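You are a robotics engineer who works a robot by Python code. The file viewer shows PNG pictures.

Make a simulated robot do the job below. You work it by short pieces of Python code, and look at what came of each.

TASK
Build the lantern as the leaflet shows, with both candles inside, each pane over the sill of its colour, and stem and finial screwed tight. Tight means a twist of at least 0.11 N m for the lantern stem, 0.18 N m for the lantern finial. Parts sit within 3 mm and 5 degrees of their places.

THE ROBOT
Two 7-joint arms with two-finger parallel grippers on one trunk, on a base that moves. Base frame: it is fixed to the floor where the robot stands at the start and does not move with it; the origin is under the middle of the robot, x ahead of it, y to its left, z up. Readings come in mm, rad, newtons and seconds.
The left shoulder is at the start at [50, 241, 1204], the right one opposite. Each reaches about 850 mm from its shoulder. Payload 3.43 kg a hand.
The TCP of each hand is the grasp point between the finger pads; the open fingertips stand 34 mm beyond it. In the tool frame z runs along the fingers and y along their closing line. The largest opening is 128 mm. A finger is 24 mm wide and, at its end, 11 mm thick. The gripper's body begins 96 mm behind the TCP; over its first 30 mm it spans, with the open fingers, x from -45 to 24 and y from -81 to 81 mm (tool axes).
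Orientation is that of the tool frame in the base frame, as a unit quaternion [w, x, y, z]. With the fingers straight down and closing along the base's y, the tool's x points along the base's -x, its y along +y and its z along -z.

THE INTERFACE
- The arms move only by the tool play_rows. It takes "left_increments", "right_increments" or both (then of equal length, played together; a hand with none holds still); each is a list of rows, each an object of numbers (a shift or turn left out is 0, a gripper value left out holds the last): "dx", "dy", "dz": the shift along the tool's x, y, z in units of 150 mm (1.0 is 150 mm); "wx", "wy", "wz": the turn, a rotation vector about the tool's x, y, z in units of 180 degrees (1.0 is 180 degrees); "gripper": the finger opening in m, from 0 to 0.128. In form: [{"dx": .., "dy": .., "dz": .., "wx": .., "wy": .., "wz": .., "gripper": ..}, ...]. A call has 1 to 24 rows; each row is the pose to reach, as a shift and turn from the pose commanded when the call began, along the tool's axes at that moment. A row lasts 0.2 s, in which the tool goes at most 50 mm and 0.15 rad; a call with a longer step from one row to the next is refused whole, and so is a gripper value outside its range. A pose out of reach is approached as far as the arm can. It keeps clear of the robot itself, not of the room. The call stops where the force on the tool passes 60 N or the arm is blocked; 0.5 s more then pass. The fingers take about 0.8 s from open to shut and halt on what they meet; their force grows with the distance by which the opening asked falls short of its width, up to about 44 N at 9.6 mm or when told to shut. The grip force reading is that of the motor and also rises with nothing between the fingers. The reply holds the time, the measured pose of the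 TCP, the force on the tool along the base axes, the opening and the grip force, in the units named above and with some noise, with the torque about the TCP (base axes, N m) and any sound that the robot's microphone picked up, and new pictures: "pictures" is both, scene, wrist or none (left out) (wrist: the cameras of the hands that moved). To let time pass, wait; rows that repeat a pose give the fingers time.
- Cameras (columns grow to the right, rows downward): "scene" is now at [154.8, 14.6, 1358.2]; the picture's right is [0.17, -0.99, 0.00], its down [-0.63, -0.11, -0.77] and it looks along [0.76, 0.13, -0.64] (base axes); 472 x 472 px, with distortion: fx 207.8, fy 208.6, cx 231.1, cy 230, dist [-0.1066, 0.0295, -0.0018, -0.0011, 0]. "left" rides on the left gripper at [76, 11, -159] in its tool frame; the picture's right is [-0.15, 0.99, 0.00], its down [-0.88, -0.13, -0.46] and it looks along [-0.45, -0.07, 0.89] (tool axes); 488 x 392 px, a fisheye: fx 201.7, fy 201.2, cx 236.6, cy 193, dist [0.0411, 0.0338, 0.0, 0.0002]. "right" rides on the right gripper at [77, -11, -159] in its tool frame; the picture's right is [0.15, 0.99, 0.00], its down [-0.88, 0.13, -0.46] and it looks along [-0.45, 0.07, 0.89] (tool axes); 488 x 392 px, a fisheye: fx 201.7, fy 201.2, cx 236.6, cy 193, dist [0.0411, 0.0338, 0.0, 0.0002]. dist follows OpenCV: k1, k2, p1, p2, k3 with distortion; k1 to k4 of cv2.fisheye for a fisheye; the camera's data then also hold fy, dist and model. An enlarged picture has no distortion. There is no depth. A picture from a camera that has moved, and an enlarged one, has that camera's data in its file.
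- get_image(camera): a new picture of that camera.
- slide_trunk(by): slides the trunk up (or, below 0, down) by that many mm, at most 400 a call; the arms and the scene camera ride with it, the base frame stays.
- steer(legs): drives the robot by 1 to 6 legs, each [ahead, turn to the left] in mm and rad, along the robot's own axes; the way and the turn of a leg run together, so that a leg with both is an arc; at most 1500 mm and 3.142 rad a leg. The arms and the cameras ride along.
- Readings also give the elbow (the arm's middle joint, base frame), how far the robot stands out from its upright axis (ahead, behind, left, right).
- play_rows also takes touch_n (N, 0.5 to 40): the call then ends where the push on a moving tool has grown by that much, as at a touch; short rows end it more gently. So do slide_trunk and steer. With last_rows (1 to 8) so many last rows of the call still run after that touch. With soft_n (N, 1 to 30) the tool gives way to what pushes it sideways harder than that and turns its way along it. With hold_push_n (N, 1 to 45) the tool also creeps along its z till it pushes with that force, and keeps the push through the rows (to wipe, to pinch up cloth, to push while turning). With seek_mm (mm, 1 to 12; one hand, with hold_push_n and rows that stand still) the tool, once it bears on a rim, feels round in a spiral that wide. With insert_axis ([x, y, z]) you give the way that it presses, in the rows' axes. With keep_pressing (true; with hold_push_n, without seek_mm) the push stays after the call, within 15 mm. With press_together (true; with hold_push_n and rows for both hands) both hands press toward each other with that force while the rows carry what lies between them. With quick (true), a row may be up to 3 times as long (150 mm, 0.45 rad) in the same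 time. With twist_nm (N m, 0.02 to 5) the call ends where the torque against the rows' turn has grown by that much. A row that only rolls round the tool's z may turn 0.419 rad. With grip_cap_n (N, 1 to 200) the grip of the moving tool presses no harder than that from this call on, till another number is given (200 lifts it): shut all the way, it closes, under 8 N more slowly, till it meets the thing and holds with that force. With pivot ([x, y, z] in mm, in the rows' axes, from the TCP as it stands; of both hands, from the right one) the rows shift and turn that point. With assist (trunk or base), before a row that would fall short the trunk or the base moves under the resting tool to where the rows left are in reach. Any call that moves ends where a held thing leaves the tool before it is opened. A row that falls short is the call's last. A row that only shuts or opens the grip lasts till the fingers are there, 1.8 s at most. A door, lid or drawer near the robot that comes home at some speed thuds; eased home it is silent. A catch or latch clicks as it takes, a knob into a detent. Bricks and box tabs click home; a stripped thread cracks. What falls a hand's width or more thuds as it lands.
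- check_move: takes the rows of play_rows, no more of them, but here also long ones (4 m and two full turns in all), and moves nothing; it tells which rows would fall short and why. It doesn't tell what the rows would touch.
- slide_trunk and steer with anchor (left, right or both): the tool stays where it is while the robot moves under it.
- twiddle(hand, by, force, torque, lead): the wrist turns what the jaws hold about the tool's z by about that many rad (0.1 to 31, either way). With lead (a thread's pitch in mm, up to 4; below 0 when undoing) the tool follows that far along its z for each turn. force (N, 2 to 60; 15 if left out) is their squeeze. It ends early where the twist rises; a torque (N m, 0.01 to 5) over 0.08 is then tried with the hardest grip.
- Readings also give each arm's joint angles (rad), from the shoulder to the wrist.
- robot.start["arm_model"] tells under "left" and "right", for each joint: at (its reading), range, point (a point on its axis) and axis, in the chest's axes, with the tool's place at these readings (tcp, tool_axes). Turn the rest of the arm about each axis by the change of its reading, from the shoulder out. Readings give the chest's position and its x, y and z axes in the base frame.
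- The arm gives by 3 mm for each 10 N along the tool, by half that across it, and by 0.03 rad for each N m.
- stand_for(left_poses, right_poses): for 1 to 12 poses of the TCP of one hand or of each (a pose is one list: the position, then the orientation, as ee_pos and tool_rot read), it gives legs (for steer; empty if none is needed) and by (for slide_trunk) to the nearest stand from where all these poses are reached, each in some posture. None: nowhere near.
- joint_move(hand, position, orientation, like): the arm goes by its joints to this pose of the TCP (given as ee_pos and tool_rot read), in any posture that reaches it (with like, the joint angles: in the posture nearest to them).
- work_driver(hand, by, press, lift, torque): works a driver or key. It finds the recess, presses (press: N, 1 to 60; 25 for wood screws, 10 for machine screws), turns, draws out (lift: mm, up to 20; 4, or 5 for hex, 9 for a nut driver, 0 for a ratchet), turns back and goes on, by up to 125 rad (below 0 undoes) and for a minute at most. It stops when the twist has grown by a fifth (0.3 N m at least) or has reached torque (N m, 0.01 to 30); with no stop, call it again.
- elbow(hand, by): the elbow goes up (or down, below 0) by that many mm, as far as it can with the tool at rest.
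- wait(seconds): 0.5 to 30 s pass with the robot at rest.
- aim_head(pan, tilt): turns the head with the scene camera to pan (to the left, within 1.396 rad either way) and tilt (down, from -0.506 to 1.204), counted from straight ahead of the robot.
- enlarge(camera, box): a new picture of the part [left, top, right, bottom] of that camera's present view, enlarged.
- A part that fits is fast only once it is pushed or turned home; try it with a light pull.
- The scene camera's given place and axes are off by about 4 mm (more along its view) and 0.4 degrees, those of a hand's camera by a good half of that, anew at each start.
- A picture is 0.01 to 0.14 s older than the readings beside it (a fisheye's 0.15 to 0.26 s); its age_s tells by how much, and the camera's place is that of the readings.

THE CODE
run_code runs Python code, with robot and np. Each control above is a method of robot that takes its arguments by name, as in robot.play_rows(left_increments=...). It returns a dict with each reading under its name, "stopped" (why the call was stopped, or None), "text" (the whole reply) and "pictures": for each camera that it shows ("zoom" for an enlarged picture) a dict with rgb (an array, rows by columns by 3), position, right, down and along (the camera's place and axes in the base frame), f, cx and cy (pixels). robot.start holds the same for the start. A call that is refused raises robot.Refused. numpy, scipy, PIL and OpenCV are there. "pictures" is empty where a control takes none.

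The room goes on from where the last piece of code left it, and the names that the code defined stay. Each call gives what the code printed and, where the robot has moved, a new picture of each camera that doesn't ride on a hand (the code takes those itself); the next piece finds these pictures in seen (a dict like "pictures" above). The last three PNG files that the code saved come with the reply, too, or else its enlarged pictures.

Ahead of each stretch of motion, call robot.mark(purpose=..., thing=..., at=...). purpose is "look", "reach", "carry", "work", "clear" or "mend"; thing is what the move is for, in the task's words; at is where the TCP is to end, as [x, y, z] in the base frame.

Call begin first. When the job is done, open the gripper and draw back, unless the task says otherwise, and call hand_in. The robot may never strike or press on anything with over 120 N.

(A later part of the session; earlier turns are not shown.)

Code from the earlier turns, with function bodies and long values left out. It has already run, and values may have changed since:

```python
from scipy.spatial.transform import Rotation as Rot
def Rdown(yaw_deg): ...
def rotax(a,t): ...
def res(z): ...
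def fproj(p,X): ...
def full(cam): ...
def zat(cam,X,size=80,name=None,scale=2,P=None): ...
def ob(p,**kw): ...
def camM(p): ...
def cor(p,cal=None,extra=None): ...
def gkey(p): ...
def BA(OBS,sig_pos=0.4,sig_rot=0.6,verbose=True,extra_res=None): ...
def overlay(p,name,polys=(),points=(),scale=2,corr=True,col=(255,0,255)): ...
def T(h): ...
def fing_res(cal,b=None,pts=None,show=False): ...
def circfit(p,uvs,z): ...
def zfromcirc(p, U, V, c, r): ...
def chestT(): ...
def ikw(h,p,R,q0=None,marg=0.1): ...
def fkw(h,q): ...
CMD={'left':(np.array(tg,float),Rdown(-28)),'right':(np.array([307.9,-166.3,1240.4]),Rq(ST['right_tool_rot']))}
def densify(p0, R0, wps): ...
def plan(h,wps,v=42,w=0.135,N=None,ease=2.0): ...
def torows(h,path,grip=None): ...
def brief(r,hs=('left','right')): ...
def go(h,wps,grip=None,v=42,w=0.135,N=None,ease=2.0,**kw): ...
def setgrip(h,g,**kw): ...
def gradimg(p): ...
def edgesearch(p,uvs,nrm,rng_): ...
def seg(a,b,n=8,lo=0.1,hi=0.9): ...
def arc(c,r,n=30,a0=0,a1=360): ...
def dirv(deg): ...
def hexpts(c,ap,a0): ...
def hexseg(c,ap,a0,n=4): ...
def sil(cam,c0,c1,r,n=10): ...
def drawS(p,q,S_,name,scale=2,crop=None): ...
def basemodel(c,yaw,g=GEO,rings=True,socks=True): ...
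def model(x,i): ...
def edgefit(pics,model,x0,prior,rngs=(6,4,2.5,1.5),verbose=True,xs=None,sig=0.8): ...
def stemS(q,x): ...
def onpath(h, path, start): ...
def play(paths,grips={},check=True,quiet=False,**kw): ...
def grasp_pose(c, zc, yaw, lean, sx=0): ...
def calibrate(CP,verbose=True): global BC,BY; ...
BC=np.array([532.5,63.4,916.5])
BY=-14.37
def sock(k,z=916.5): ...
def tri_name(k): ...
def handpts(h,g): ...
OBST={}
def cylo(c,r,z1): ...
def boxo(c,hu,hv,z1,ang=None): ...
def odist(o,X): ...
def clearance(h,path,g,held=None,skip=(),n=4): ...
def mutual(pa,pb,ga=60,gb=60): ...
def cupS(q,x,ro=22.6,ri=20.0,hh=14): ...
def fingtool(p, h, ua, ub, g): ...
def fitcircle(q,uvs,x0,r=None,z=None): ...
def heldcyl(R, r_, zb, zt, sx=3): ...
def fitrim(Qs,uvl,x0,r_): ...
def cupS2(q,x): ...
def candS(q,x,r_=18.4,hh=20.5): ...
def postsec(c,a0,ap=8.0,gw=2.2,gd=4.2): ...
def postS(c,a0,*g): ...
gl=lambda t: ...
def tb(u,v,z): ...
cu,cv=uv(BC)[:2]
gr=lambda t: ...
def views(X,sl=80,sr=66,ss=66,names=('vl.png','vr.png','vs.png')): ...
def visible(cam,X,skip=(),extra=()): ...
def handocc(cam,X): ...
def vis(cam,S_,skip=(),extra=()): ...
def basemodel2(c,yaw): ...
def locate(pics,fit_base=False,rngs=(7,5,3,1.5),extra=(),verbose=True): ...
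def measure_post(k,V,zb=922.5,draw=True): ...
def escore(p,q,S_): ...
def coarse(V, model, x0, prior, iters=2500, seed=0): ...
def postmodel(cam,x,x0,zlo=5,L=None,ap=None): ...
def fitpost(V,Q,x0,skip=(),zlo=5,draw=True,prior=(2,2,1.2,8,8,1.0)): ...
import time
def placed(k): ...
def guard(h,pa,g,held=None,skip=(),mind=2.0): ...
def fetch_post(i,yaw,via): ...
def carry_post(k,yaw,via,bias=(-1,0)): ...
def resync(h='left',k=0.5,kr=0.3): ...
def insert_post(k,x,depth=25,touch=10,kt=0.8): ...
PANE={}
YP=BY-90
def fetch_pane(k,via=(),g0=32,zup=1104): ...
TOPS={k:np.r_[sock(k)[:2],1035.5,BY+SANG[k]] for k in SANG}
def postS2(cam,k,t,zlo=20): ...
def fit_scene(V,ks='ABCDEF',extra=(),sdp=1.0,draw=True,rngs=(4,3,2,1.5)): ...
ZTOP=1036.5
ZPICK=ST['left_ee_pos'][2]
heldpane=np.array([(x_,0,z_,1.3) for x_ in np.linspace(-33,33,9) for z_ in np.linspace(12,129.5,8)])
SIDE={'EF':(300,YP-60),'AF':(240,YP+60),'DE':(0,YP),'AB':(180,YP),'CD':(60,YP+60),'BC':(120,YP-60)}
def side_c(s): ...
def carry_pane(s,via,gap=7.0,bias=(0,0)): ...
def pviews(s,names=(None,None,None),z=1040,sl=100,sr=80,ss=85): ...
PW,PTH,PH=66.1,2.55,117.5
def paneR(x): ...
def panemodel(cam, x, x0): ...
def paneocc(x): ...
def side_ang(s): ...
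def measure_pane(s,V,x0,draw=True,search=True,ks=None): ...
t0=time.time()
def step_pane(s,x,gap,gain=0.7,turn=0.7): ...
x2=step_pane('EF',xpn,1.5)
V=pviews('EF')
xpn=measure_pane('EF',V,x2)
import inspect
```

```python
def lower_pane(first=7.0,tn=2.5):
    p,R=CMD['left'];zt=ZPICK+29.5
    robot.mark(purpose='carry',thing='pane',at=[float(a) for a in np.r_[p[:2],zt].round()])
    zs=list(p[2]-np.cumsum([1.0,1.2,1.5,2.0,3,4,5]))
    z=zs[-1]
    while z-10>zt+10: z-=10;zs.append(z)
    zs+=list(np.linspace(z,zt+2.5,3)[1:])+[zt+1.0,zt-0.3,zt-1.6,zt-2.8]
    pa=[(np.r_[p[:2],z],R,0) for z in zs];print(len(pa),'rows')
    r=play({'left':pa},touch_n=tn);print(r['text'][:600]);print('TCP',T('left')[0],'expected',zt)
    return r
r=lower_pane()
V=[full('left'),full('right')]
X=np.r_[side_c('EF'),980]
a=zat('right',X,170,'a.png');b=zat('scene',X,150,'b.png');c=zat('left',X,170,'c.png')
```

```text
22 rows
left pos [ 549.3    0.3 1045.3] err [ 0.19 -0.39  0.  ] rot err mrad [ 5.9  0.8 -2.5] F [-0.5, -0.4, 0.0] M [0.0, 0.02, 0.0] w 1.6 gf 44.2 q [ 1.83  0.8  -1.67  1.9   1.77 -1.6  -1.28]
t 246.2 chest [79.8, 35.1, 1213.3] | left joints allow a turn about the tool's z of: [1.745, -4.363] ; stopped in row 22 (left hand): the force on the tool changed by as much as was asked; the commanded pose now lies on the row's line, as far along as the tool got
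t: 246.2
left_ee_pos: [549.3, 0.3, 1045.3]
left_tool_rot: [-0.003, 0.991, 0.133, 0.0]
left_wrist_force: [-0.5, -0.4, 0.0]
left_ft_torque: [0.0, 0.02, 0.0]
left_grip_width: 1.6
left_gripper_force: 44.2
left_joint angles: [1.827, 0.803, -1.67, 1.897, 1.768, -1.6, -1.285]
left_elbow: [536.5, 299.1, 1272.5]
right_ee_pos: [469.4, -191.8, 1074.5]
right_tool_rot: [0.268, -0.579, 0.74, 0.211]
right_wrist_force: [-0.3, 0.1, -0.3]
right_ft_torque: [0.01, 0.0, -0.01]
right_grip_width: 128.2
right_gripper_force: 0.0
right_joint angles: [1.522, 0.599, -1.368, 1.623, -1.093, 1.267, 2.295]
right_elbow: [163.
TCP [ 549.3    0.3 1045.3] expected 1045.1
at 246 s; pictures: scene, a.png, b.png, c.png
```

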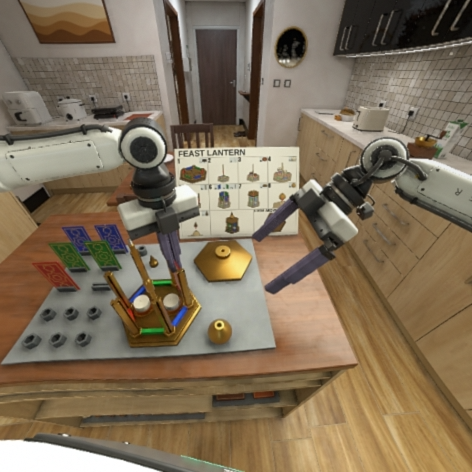

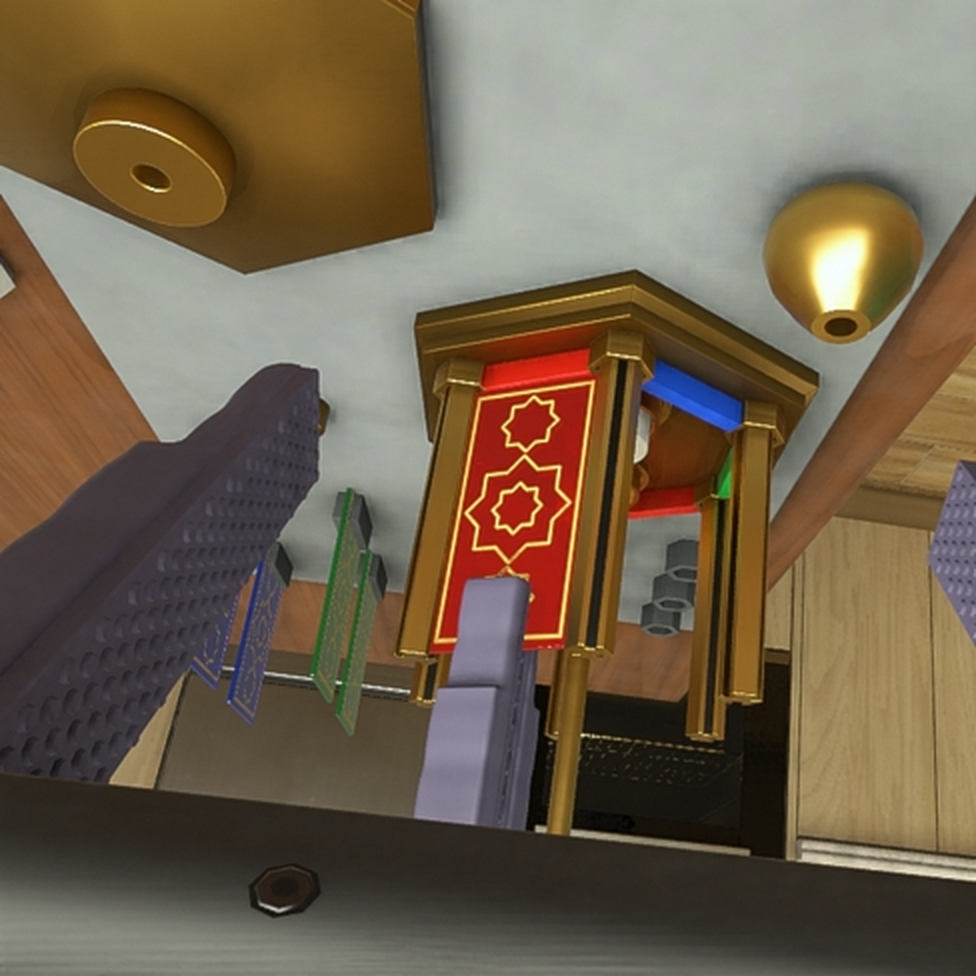

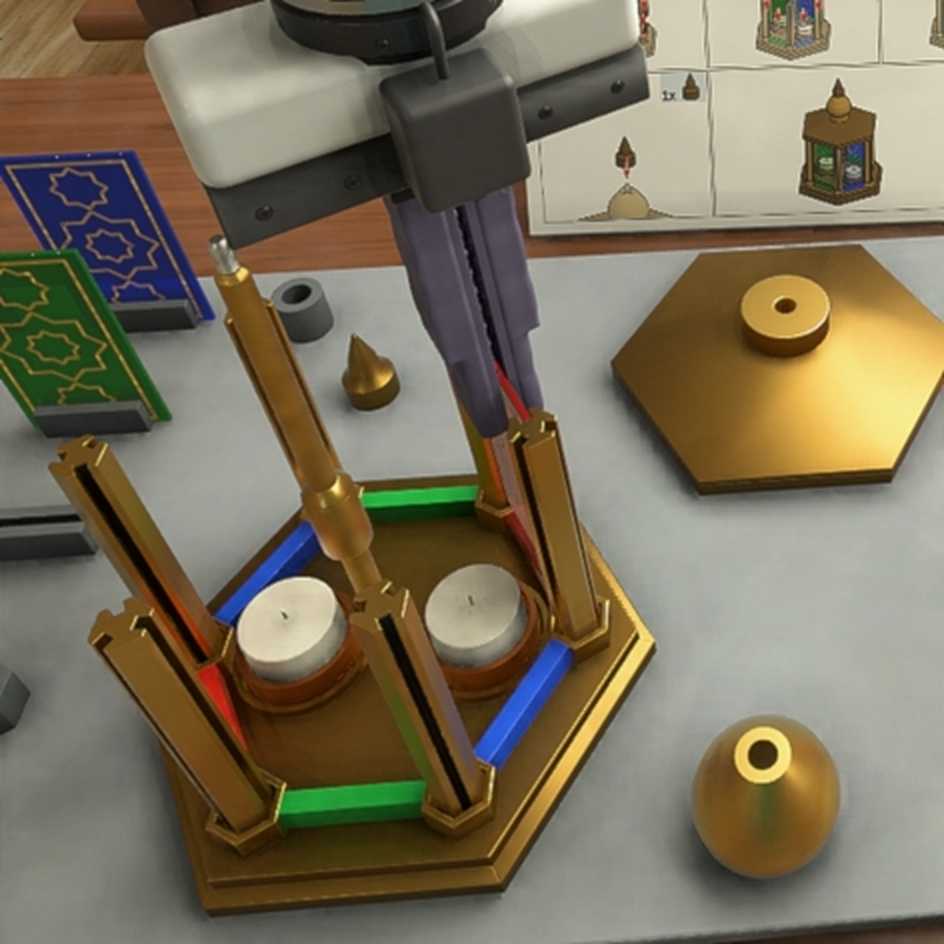

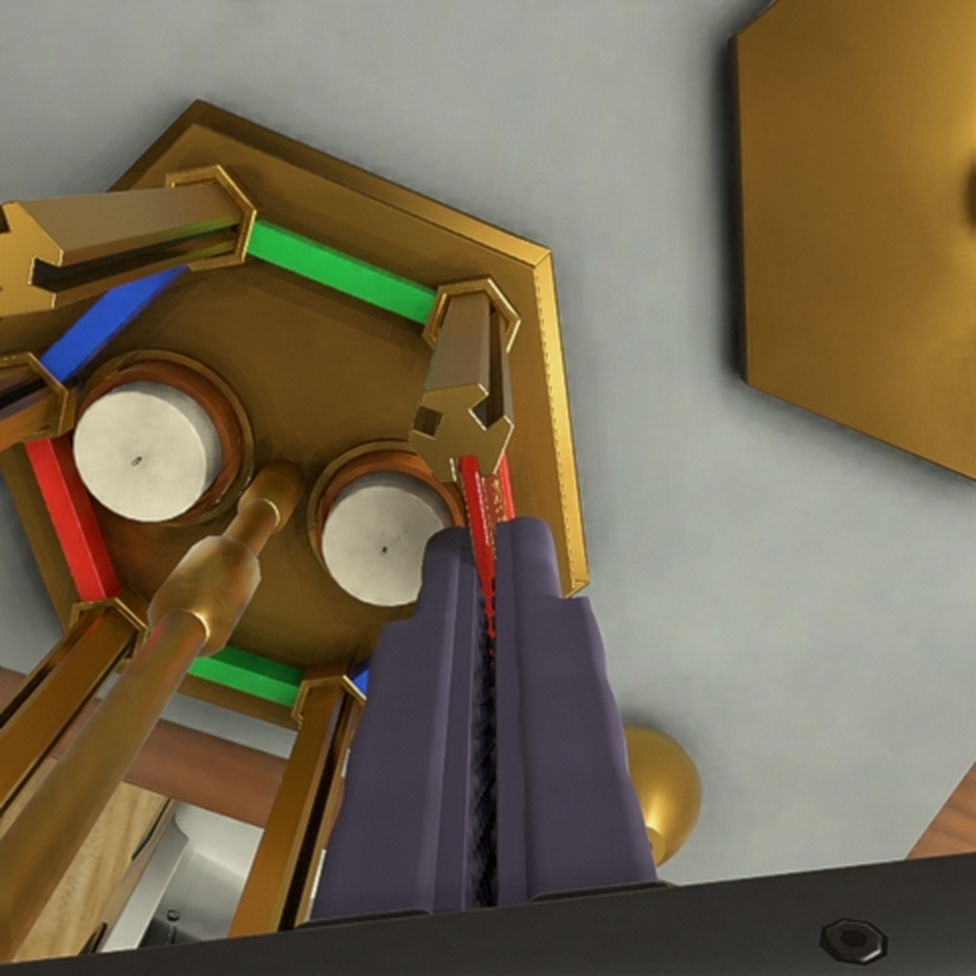

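```python
def seatobst(s):
    d=TOPS[s[0]][:2]-TOPS[s[1]][:2];OBST['p'+s]=boxo(side_c(s),33,1.5,1034.5,ang=np.degrees(np.arctan2(d[1],d[0])))
off=tb(3.2,-1.8,0)-tb(0,0,0);print(off)
for k in('r2','g1','g2','b1','b2'): PANE[k]=PANE[k]+off
robot.mark(purpose='clear',thing='pane',at=[549,0,1104])
setgrip('left',14)
seatobst('EF')
try:
    fetch_pane('b1',g0=24)
except RuntimeError as e: print(e)
X=np.r_[PANE['b1'][:2],985]
a=zat('left',X,120,'a.png');b=zat('scene',X,100,'b.png');c=zat('right',np.r_[side_c('EF'),980],150,'c.png')
```

```text
[ 2.65 -2.54  0.  ]
left pos [ 549.3    0.3 1045.3] err [ 0.19 -0.39  0.  ] rot err mrad [ 5.9  0.8 -2.5] F [-0.2, -0.4, -1.0] M [-0.03, 0.01, 0.0] w 14.0 gf 0.1 q [ 1.83  0.8  -1.67  1.9   1.77 -1.6  -1.28]
t 246.9 chest [79.9, 35.0, 1213.3] | left joints allow a turn about the tool's z of: [1.745, -4.363]
14 rows; nearest [('b1', (4.8, 2.9)), ('pEF', (10.2, 0.7)), ('stem', (16.5, 0.21)), ('PF', (18.0, 0.7))]
left pos [ 785.3  179.6 1016.2] err [ 0.62  0.91 -0.3 ] rot err mrad [ 2.8 -0.4 -3. ] F [-0.4, -0.5, -0.3] M [0.0, -0.01, 0.0] w 21.8 gf 0.0 q [ 1.73  0.93 -1.73  1.05  1.66 -1.6  -1.21]
t 250.2 chest [79.8, 35.1, 1213.8] | left joints allow a turn about the tool's z of: [1.745, -4.189]
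at 250 s; pictures: scene, a.png, b.png, c.png
```

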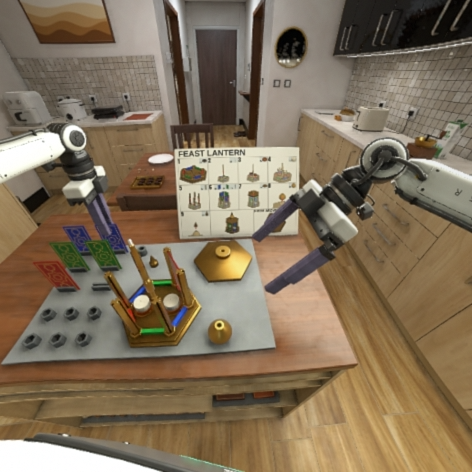

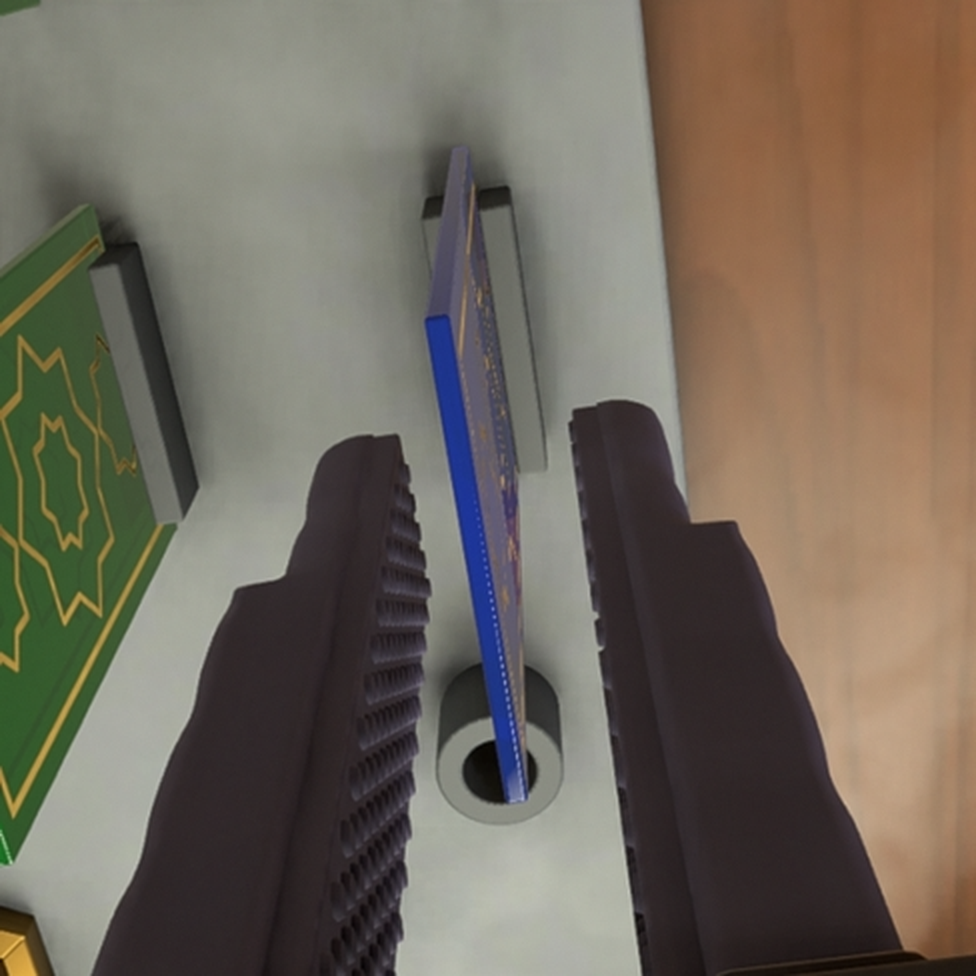

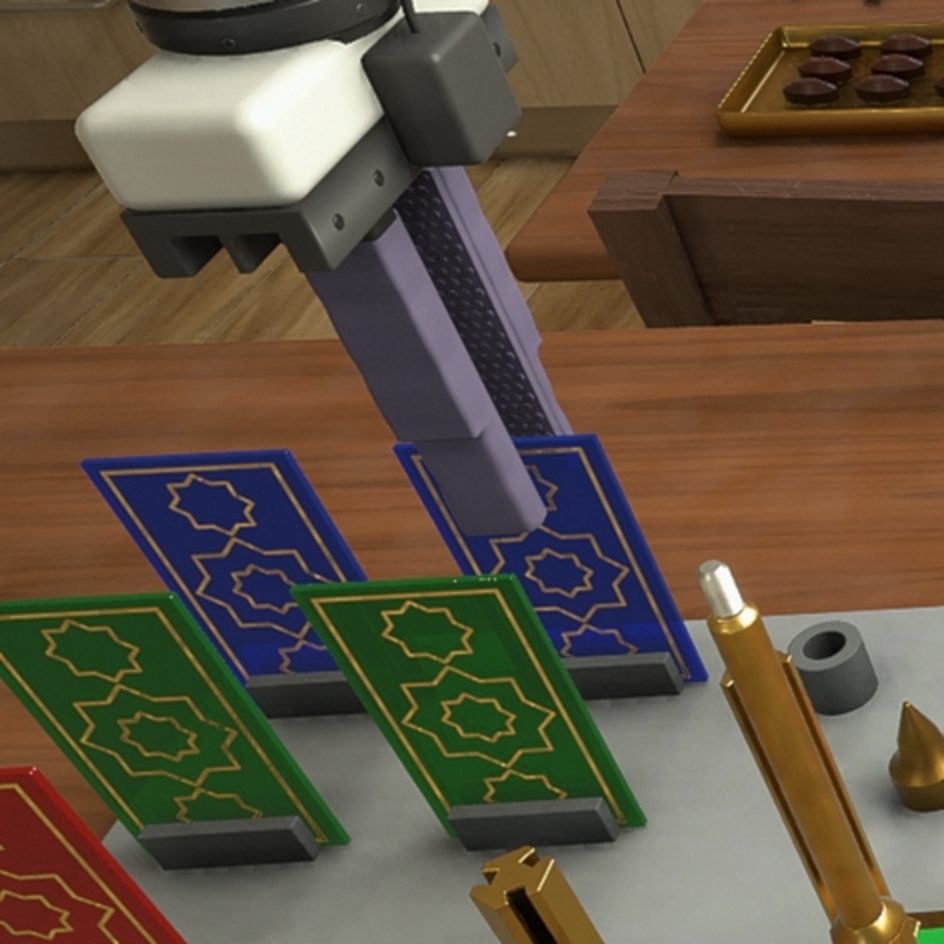

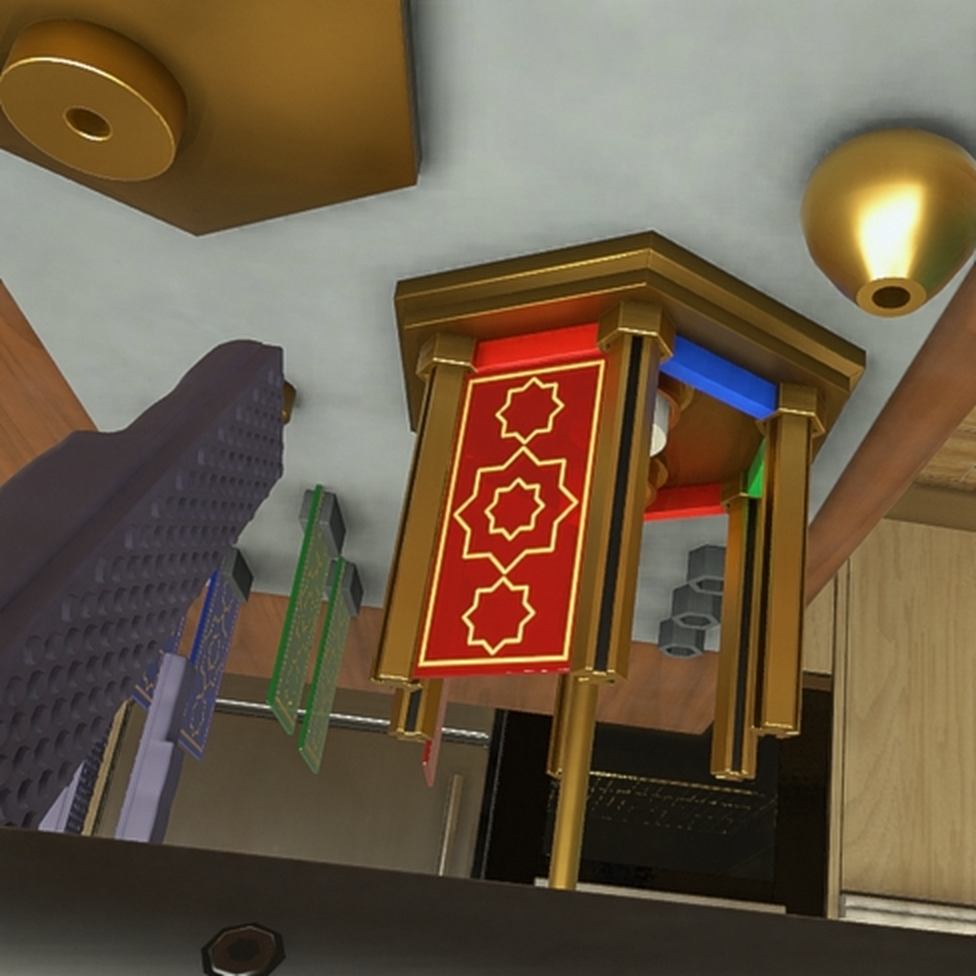

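```python
def trycarry(s,via,gap=7.0):
    p0,R0_=CMD['left'];R=Rdown(SIDE[s][1]);c=side_c(s);zh=p0[2]+(ZTOP+gap-887.0);zc=zh+14
    wl=[(np.r_[p0[:2],zc+4],R0_,55)]+[(tb(u,v,zc),Rdown(YP+(SIDE[s][1]-YP)*f),35) for u,v,f in via]+[(np.r_[c,zc],R,10),(np.r_[c,zh],R)]
    pa=plan('left',wl,v=36);clearance('left',pa,3,heldpane,skip=('b1','b2','g1','g2','r2')[:0]);
    print(' len',np.linalg.norm(np.diff([p for p,_,_ in pa],axis=0),axis=1).sum(),robot.check_move(left_increments=torows('left',pa[:24]))['text'][:80]);return pa
robot.mark(purpose='reach',thing='pane',at=[float(a) for a in CMD['left'][0].round()])
r=setgrip('left',0);ZPICK=0.5*(T('left')[0][2]+CMD['left'][0][2]);del OBST['b1'];print(ZPICK)
for via in([(cu+50,cv-58,0.45)],[(cu+45,cv-68,0.3)],[(cu-72,cv+45,0.1)],[(cu-70,cv+35,0.1)]):
    pa=trycarry('AF',via);print(mutual(pa,[(CMD['right'][0],CMD['right'][1],0)]*len(pa),3,128))
a=zat('left',np.r_[PANE['b1'][:2],985],120,'a.png')
```

```text
left pos [ 784.9  179.9 1016.2] err [ 0.22  1.21 -0.3 ] rot err mrad [ 3.2  2.5 -0.2] F [-1.8, 0.8, 0.6] M [0.06, 0.19, 0.03] w 1.7 gf 44.0 q [ 1.73  0.93 -1.73  1.05  1.66 -1.6  -1.21]
t 251.5 chest [80.2, 35.7, 1214.9] | left joints allow a turn about the tool's z of: [1.745, -4.189]
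1016.35
left 19 rows; nearest [('PF', (5.2, 4.0)), ('PA', (5.2, 4.0)), ('pEF', (10.1, 4.0)), ('PE', (19.5, 2.05))]
 len 510.8031117338686 every row is in reach
mutual [377, 383, 394, 407, 417, 398, 366, 333, 302, 271, 242, 215, 194, 190, 190, 186, 184, 179, 176]
None
left 21 rows; nearest [('PF', (5.2, 4.0)), ('PA', (5.2, 4.0)), ('pEF', (10.1, 4.0)), ('PE', (19.6, 1.91))]
 len 516.8575926584466 every row is in reach
mutual [377, 383, 393, 406, 418, 402, 372, 340, 310, 280, 251, 224, 199, 187, 186, 189, 187, 185, 183, 179, 176]
None
left 23 rows; nearest [('PF', (5.2, 4.0)), ('PA', (5.2, 4.0)), ('pEF', (10.1, 4.0)), ('PB', (19.2, 2.16))]
 len 560.0380087576295 every row is in reach
mutual [377, 383, 393, 406, 419, 409, 390, 371, 355, 341, 329, 317, 300, 281, 266, 251, 238, 225, 212, 199, 189, 179, 176]
None
left 23 rows; nearest [('PF', (5.2, 4.0)), ('PA', (5.2, 4.0)), ('pEF', (10.1, 4.0)), ('PB', (19.2, 2.15))]
 len 552.734539711079 every row is in reach
mutual [377, 383, 393, 406, 419, 408, 388, 368, 351, 336, 323, 311, 292, 273, 258, 245, 233, 221, 210, 198, 189, 179, 176]
None
at 252 s; pictures: scene, a.png
```

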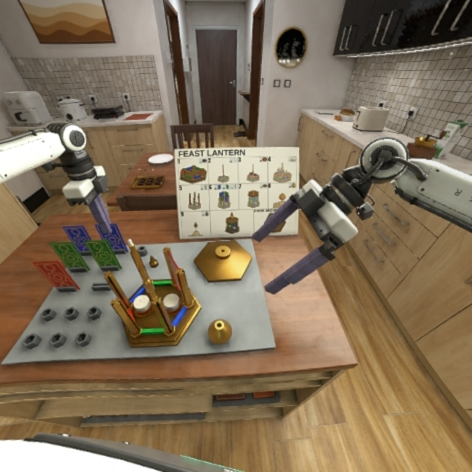

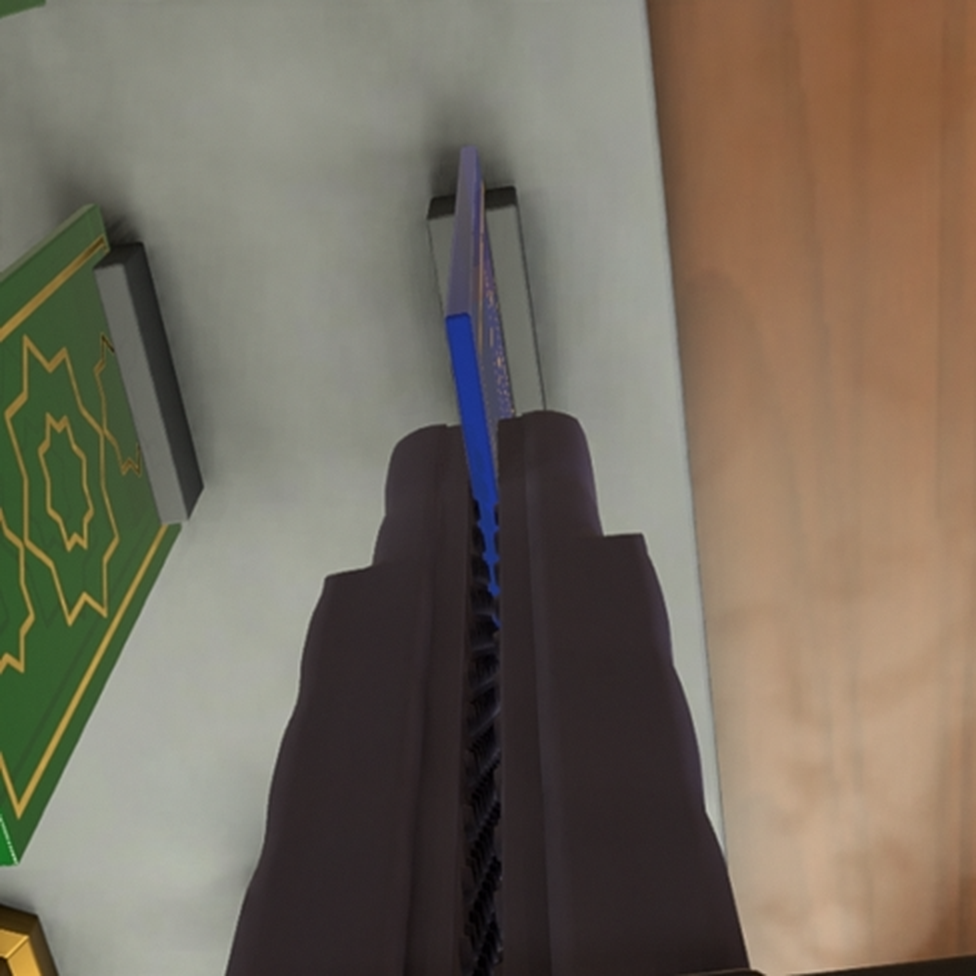

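```python
s='AF'
carry_pane(s,[(cu+50,cv-58,0.45)])
V=pviews(s)
x=measure_pane(s,V,[*side_c(s),ZTOP+7,side_ang(s),0,0])
```

```text
19 rows; nearest [('PF', (5.2, 4.0)), ('PA', (5.2, 4.0)), ('pEF', (10.1, 4.0)), ('PE', (19.5, 2.05))]
left pos [ 487.2   16.2 1171.8] err [ 0.17 -0.72 -1.2 ] rot err mrad [ 7.8  3.3 -0.7] F [-0.8, -0.8, -0.6] M [0.01, -0.02, -0.01] w 1.7 gf 44.2 q [ 2.26  0.77 -1.74  1.94  2.15 -1.7   0.89]
t 255.8 chest [80.3, 35.8, 1214.6] | left joints allow a turn about the tool's z of: [4.014, -2.443]
edges [70, 51, 92] median res px 0.23
 corner at A: across -0.78, room along 1.83, height 7.17
 corner at F: across -1.32, room along -1.50, height 7.21
 pane centre offset [ 1.92 -0.42] along -1.67 across -1.05 turn 0.47 deg tilts [-0.84 -4.15] span 74.43
at 256 s; pictures: scene, o0.png, o1.png, o2.png
```

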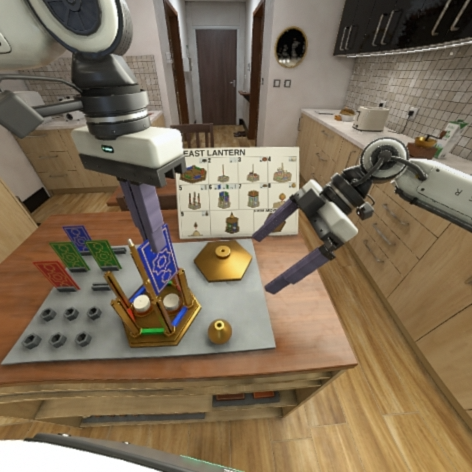

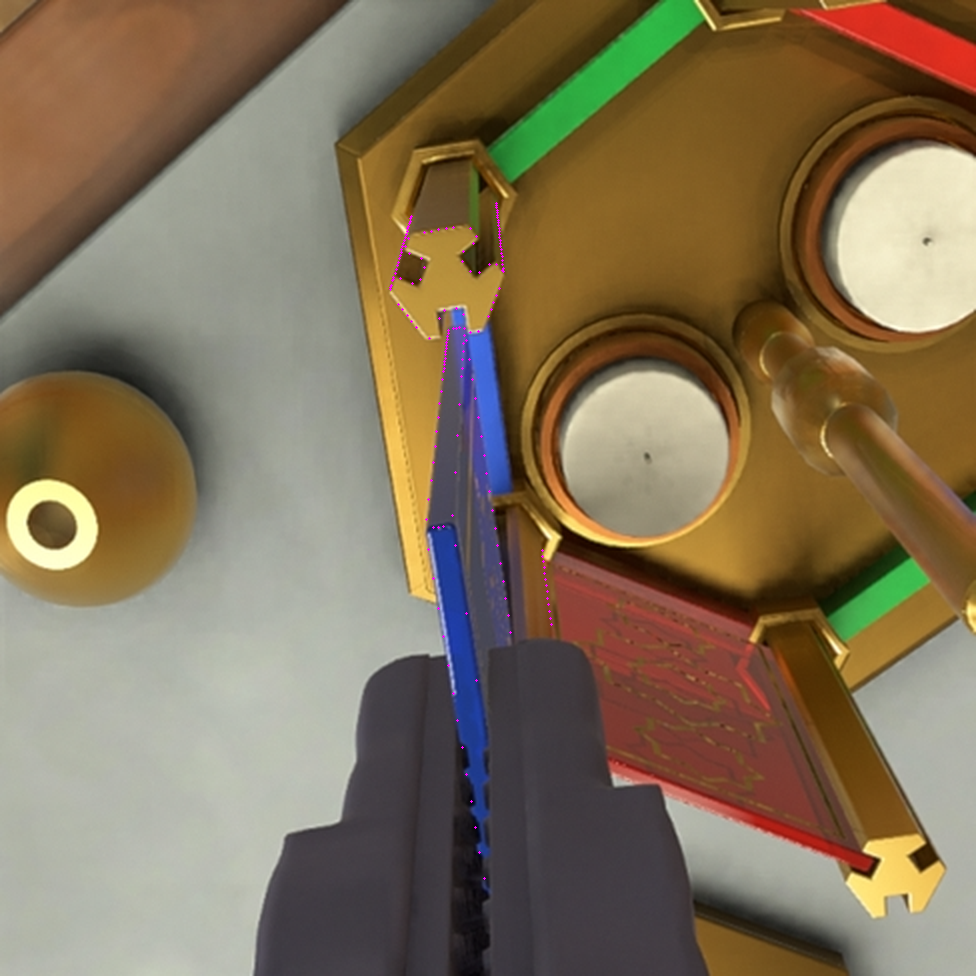

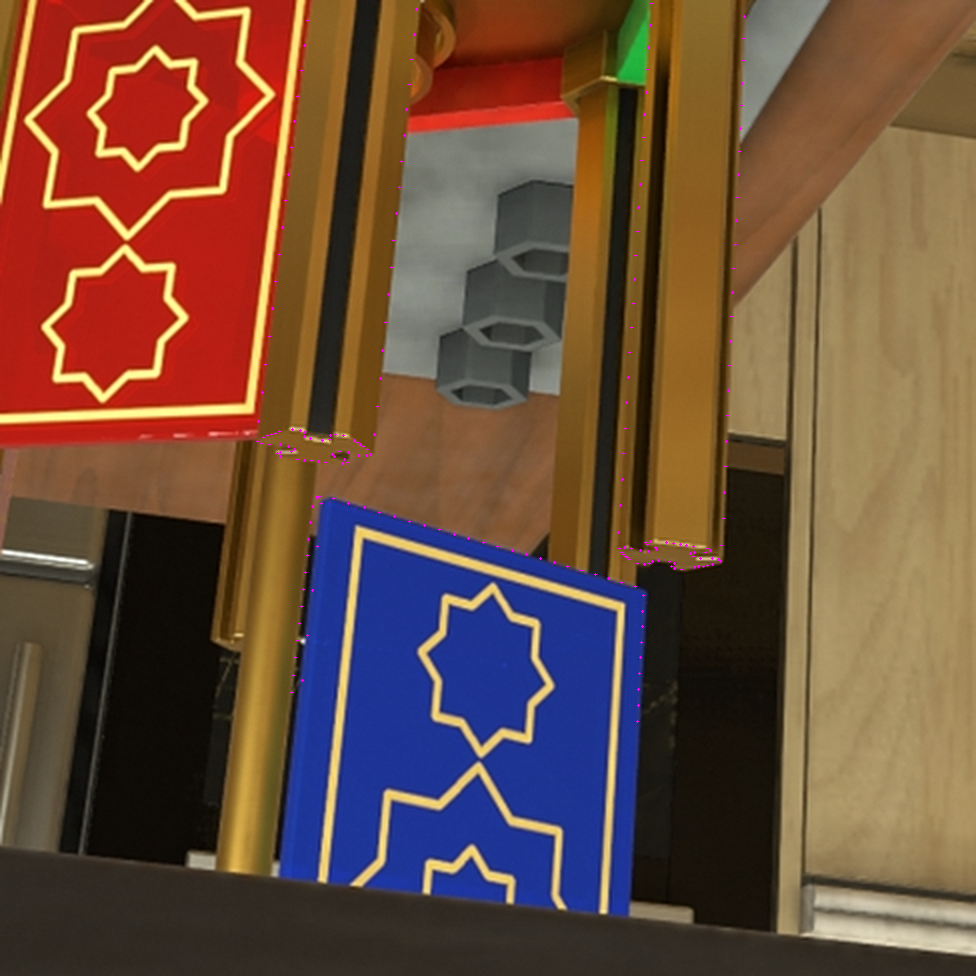

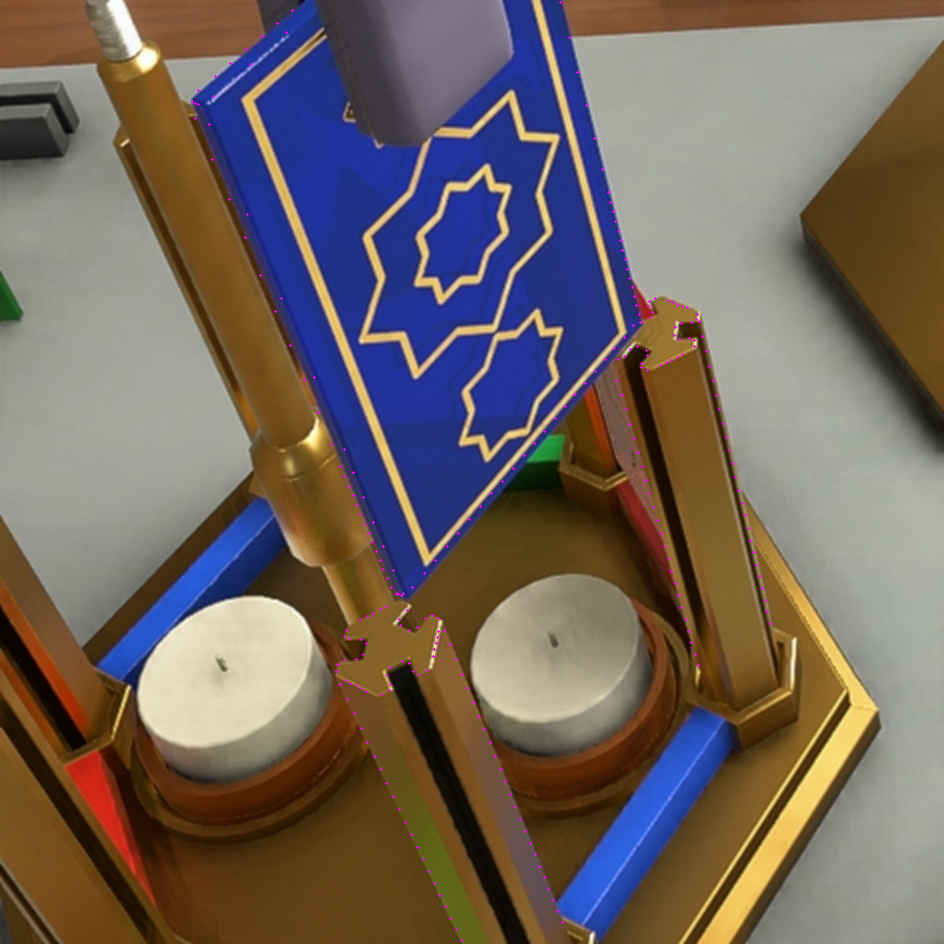

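```python
x2=step_pane(s,x,gap=1.8,gain=0.75)
V=pviews(s)
x=measure_pane(s,V,x2)
```

```text
left pos [ 485.8   16.2 1166.4] err [ 0.21 -1.04 -0.97] rot err mrad [ 5.2  2.2 -2.1] F [-0.3, -0.2, -0.4] M [0.02, 0.0, -0.01] w 1.7 gf 44.4 q [ 2.25  0.78 -1.74  1.96  2.13 -1.69  0.89]
t 256.8 chest [80.4, 35.7, 1214.6] | left joints allow a turn about the tool's z of: [4.014, -2.443]
edges [66, 55, 90] median res px 0.24
 corner at A: across 0.30, room along 1.07, height 2.38
 corner at F: across 0.09, room along -1.01, height 2.04
 pane centre offset [ 0.6  -0.87] along -1.04 across 0.20 turn 0.18 deg tilts [-2.79 -4.16] span 74.16
at 257 s; pictures: scene, o0.png, o1.png, o2.png
```

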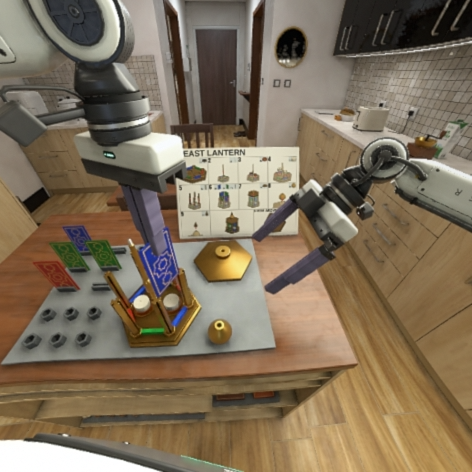

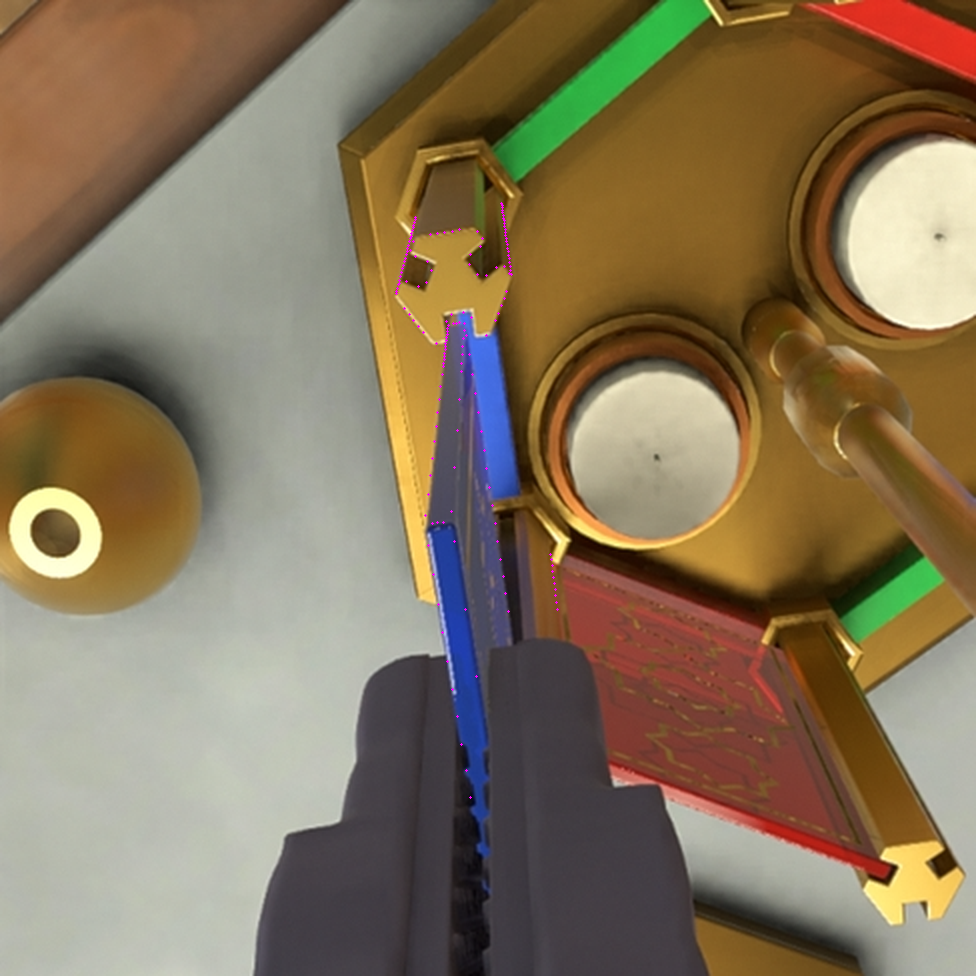

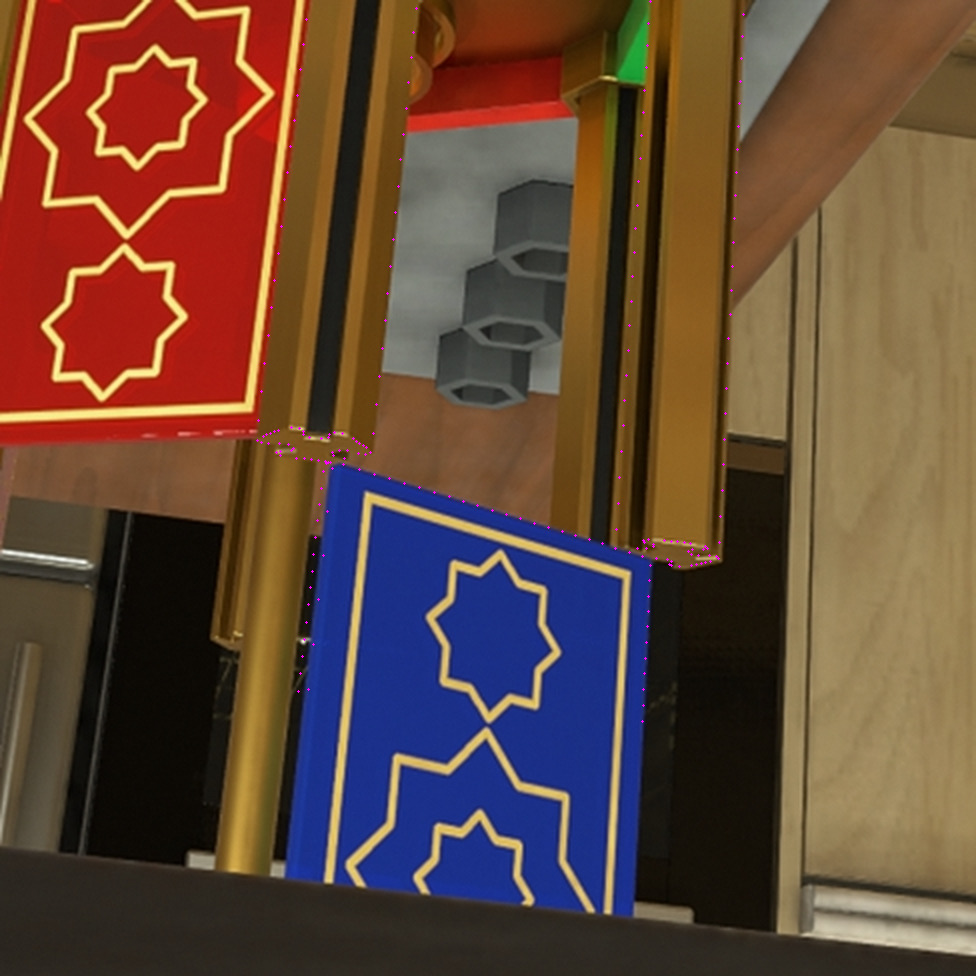

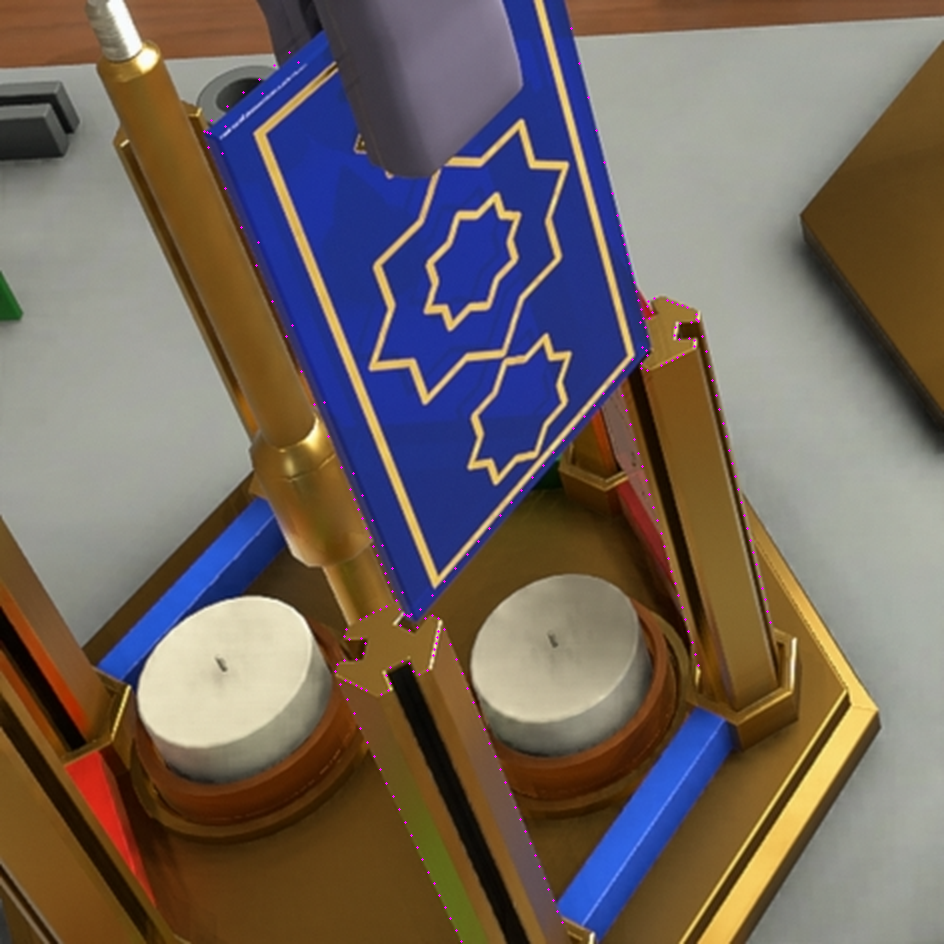

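```python
for k in 'ABCDEF': print(k,TOPS[k],TOPS[k][:2]-sock(k)[:2])
for s_ in SIDE: print(s_,np.linalg.norm(TOPS[s_[0]][:2]-TOPS[s_[1]][:2]))
a=zat('left',np.r_[TOPS['A'][:2],1037],30,'a.png');b=zat('right',np.r_[TOPS['F'][:2],1038],26,'b.png');c=zat('scene',np.r_[side_c('AF'),1038],50,'c.png')
for i in range(2):
    V=pviews(s);x_=measure_pane(s,V,x,draw=False,search=False)
```

```text
A [ 460.58   43.05 1036.64  195.68] [ 0.5  -0.09]
B [ 479.1   115.74 1036.86  135.84] [ 0.35 -0.24]
C [ 551.    135.53 1036.75   76.06] [-0.16 -0.72]
D [ 604.36   83.45 1036.87   15.97] [-0.55 -0.21]
E [ 586.52   10.6  1036.56  316.37] [ 0.26 -0.21]
F [ 513.36   -9.04 1036.79  257.32] [-0.47  0.4 ]
EF 75.74385014704636
AF 74.16261923839475
DE 75.00414205162588
AB 75.01121663936507
CD 74.5654336580993
BC 74.5762407880392
edges [68, 51, 90] median res px 0.24
 corner at A: across 0.32, room along 1.15, height 2.52
 corner at F: across -0.06, room along -1.16, height 2.00
 pane centre offset [ 0.73 -0.9 ] along -1.16 across 0.13 turn 0.33 deg tilts [-2.19 -3.46] span 74.09
edges [68, 52, 89] median res px 0.26
 corner at A: across 0.32, room along 1.12, height 2.50
 corner at F: across -0.05, room along -1.12, height 1.90
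 pane centre offset [ 0.7  -0.89] along -1.12 across 0.13 turn 0.32 deg tilts [-2.34 -3.53] span 74.10
at 257 s; pictures: a.png, b.png, c.png
```

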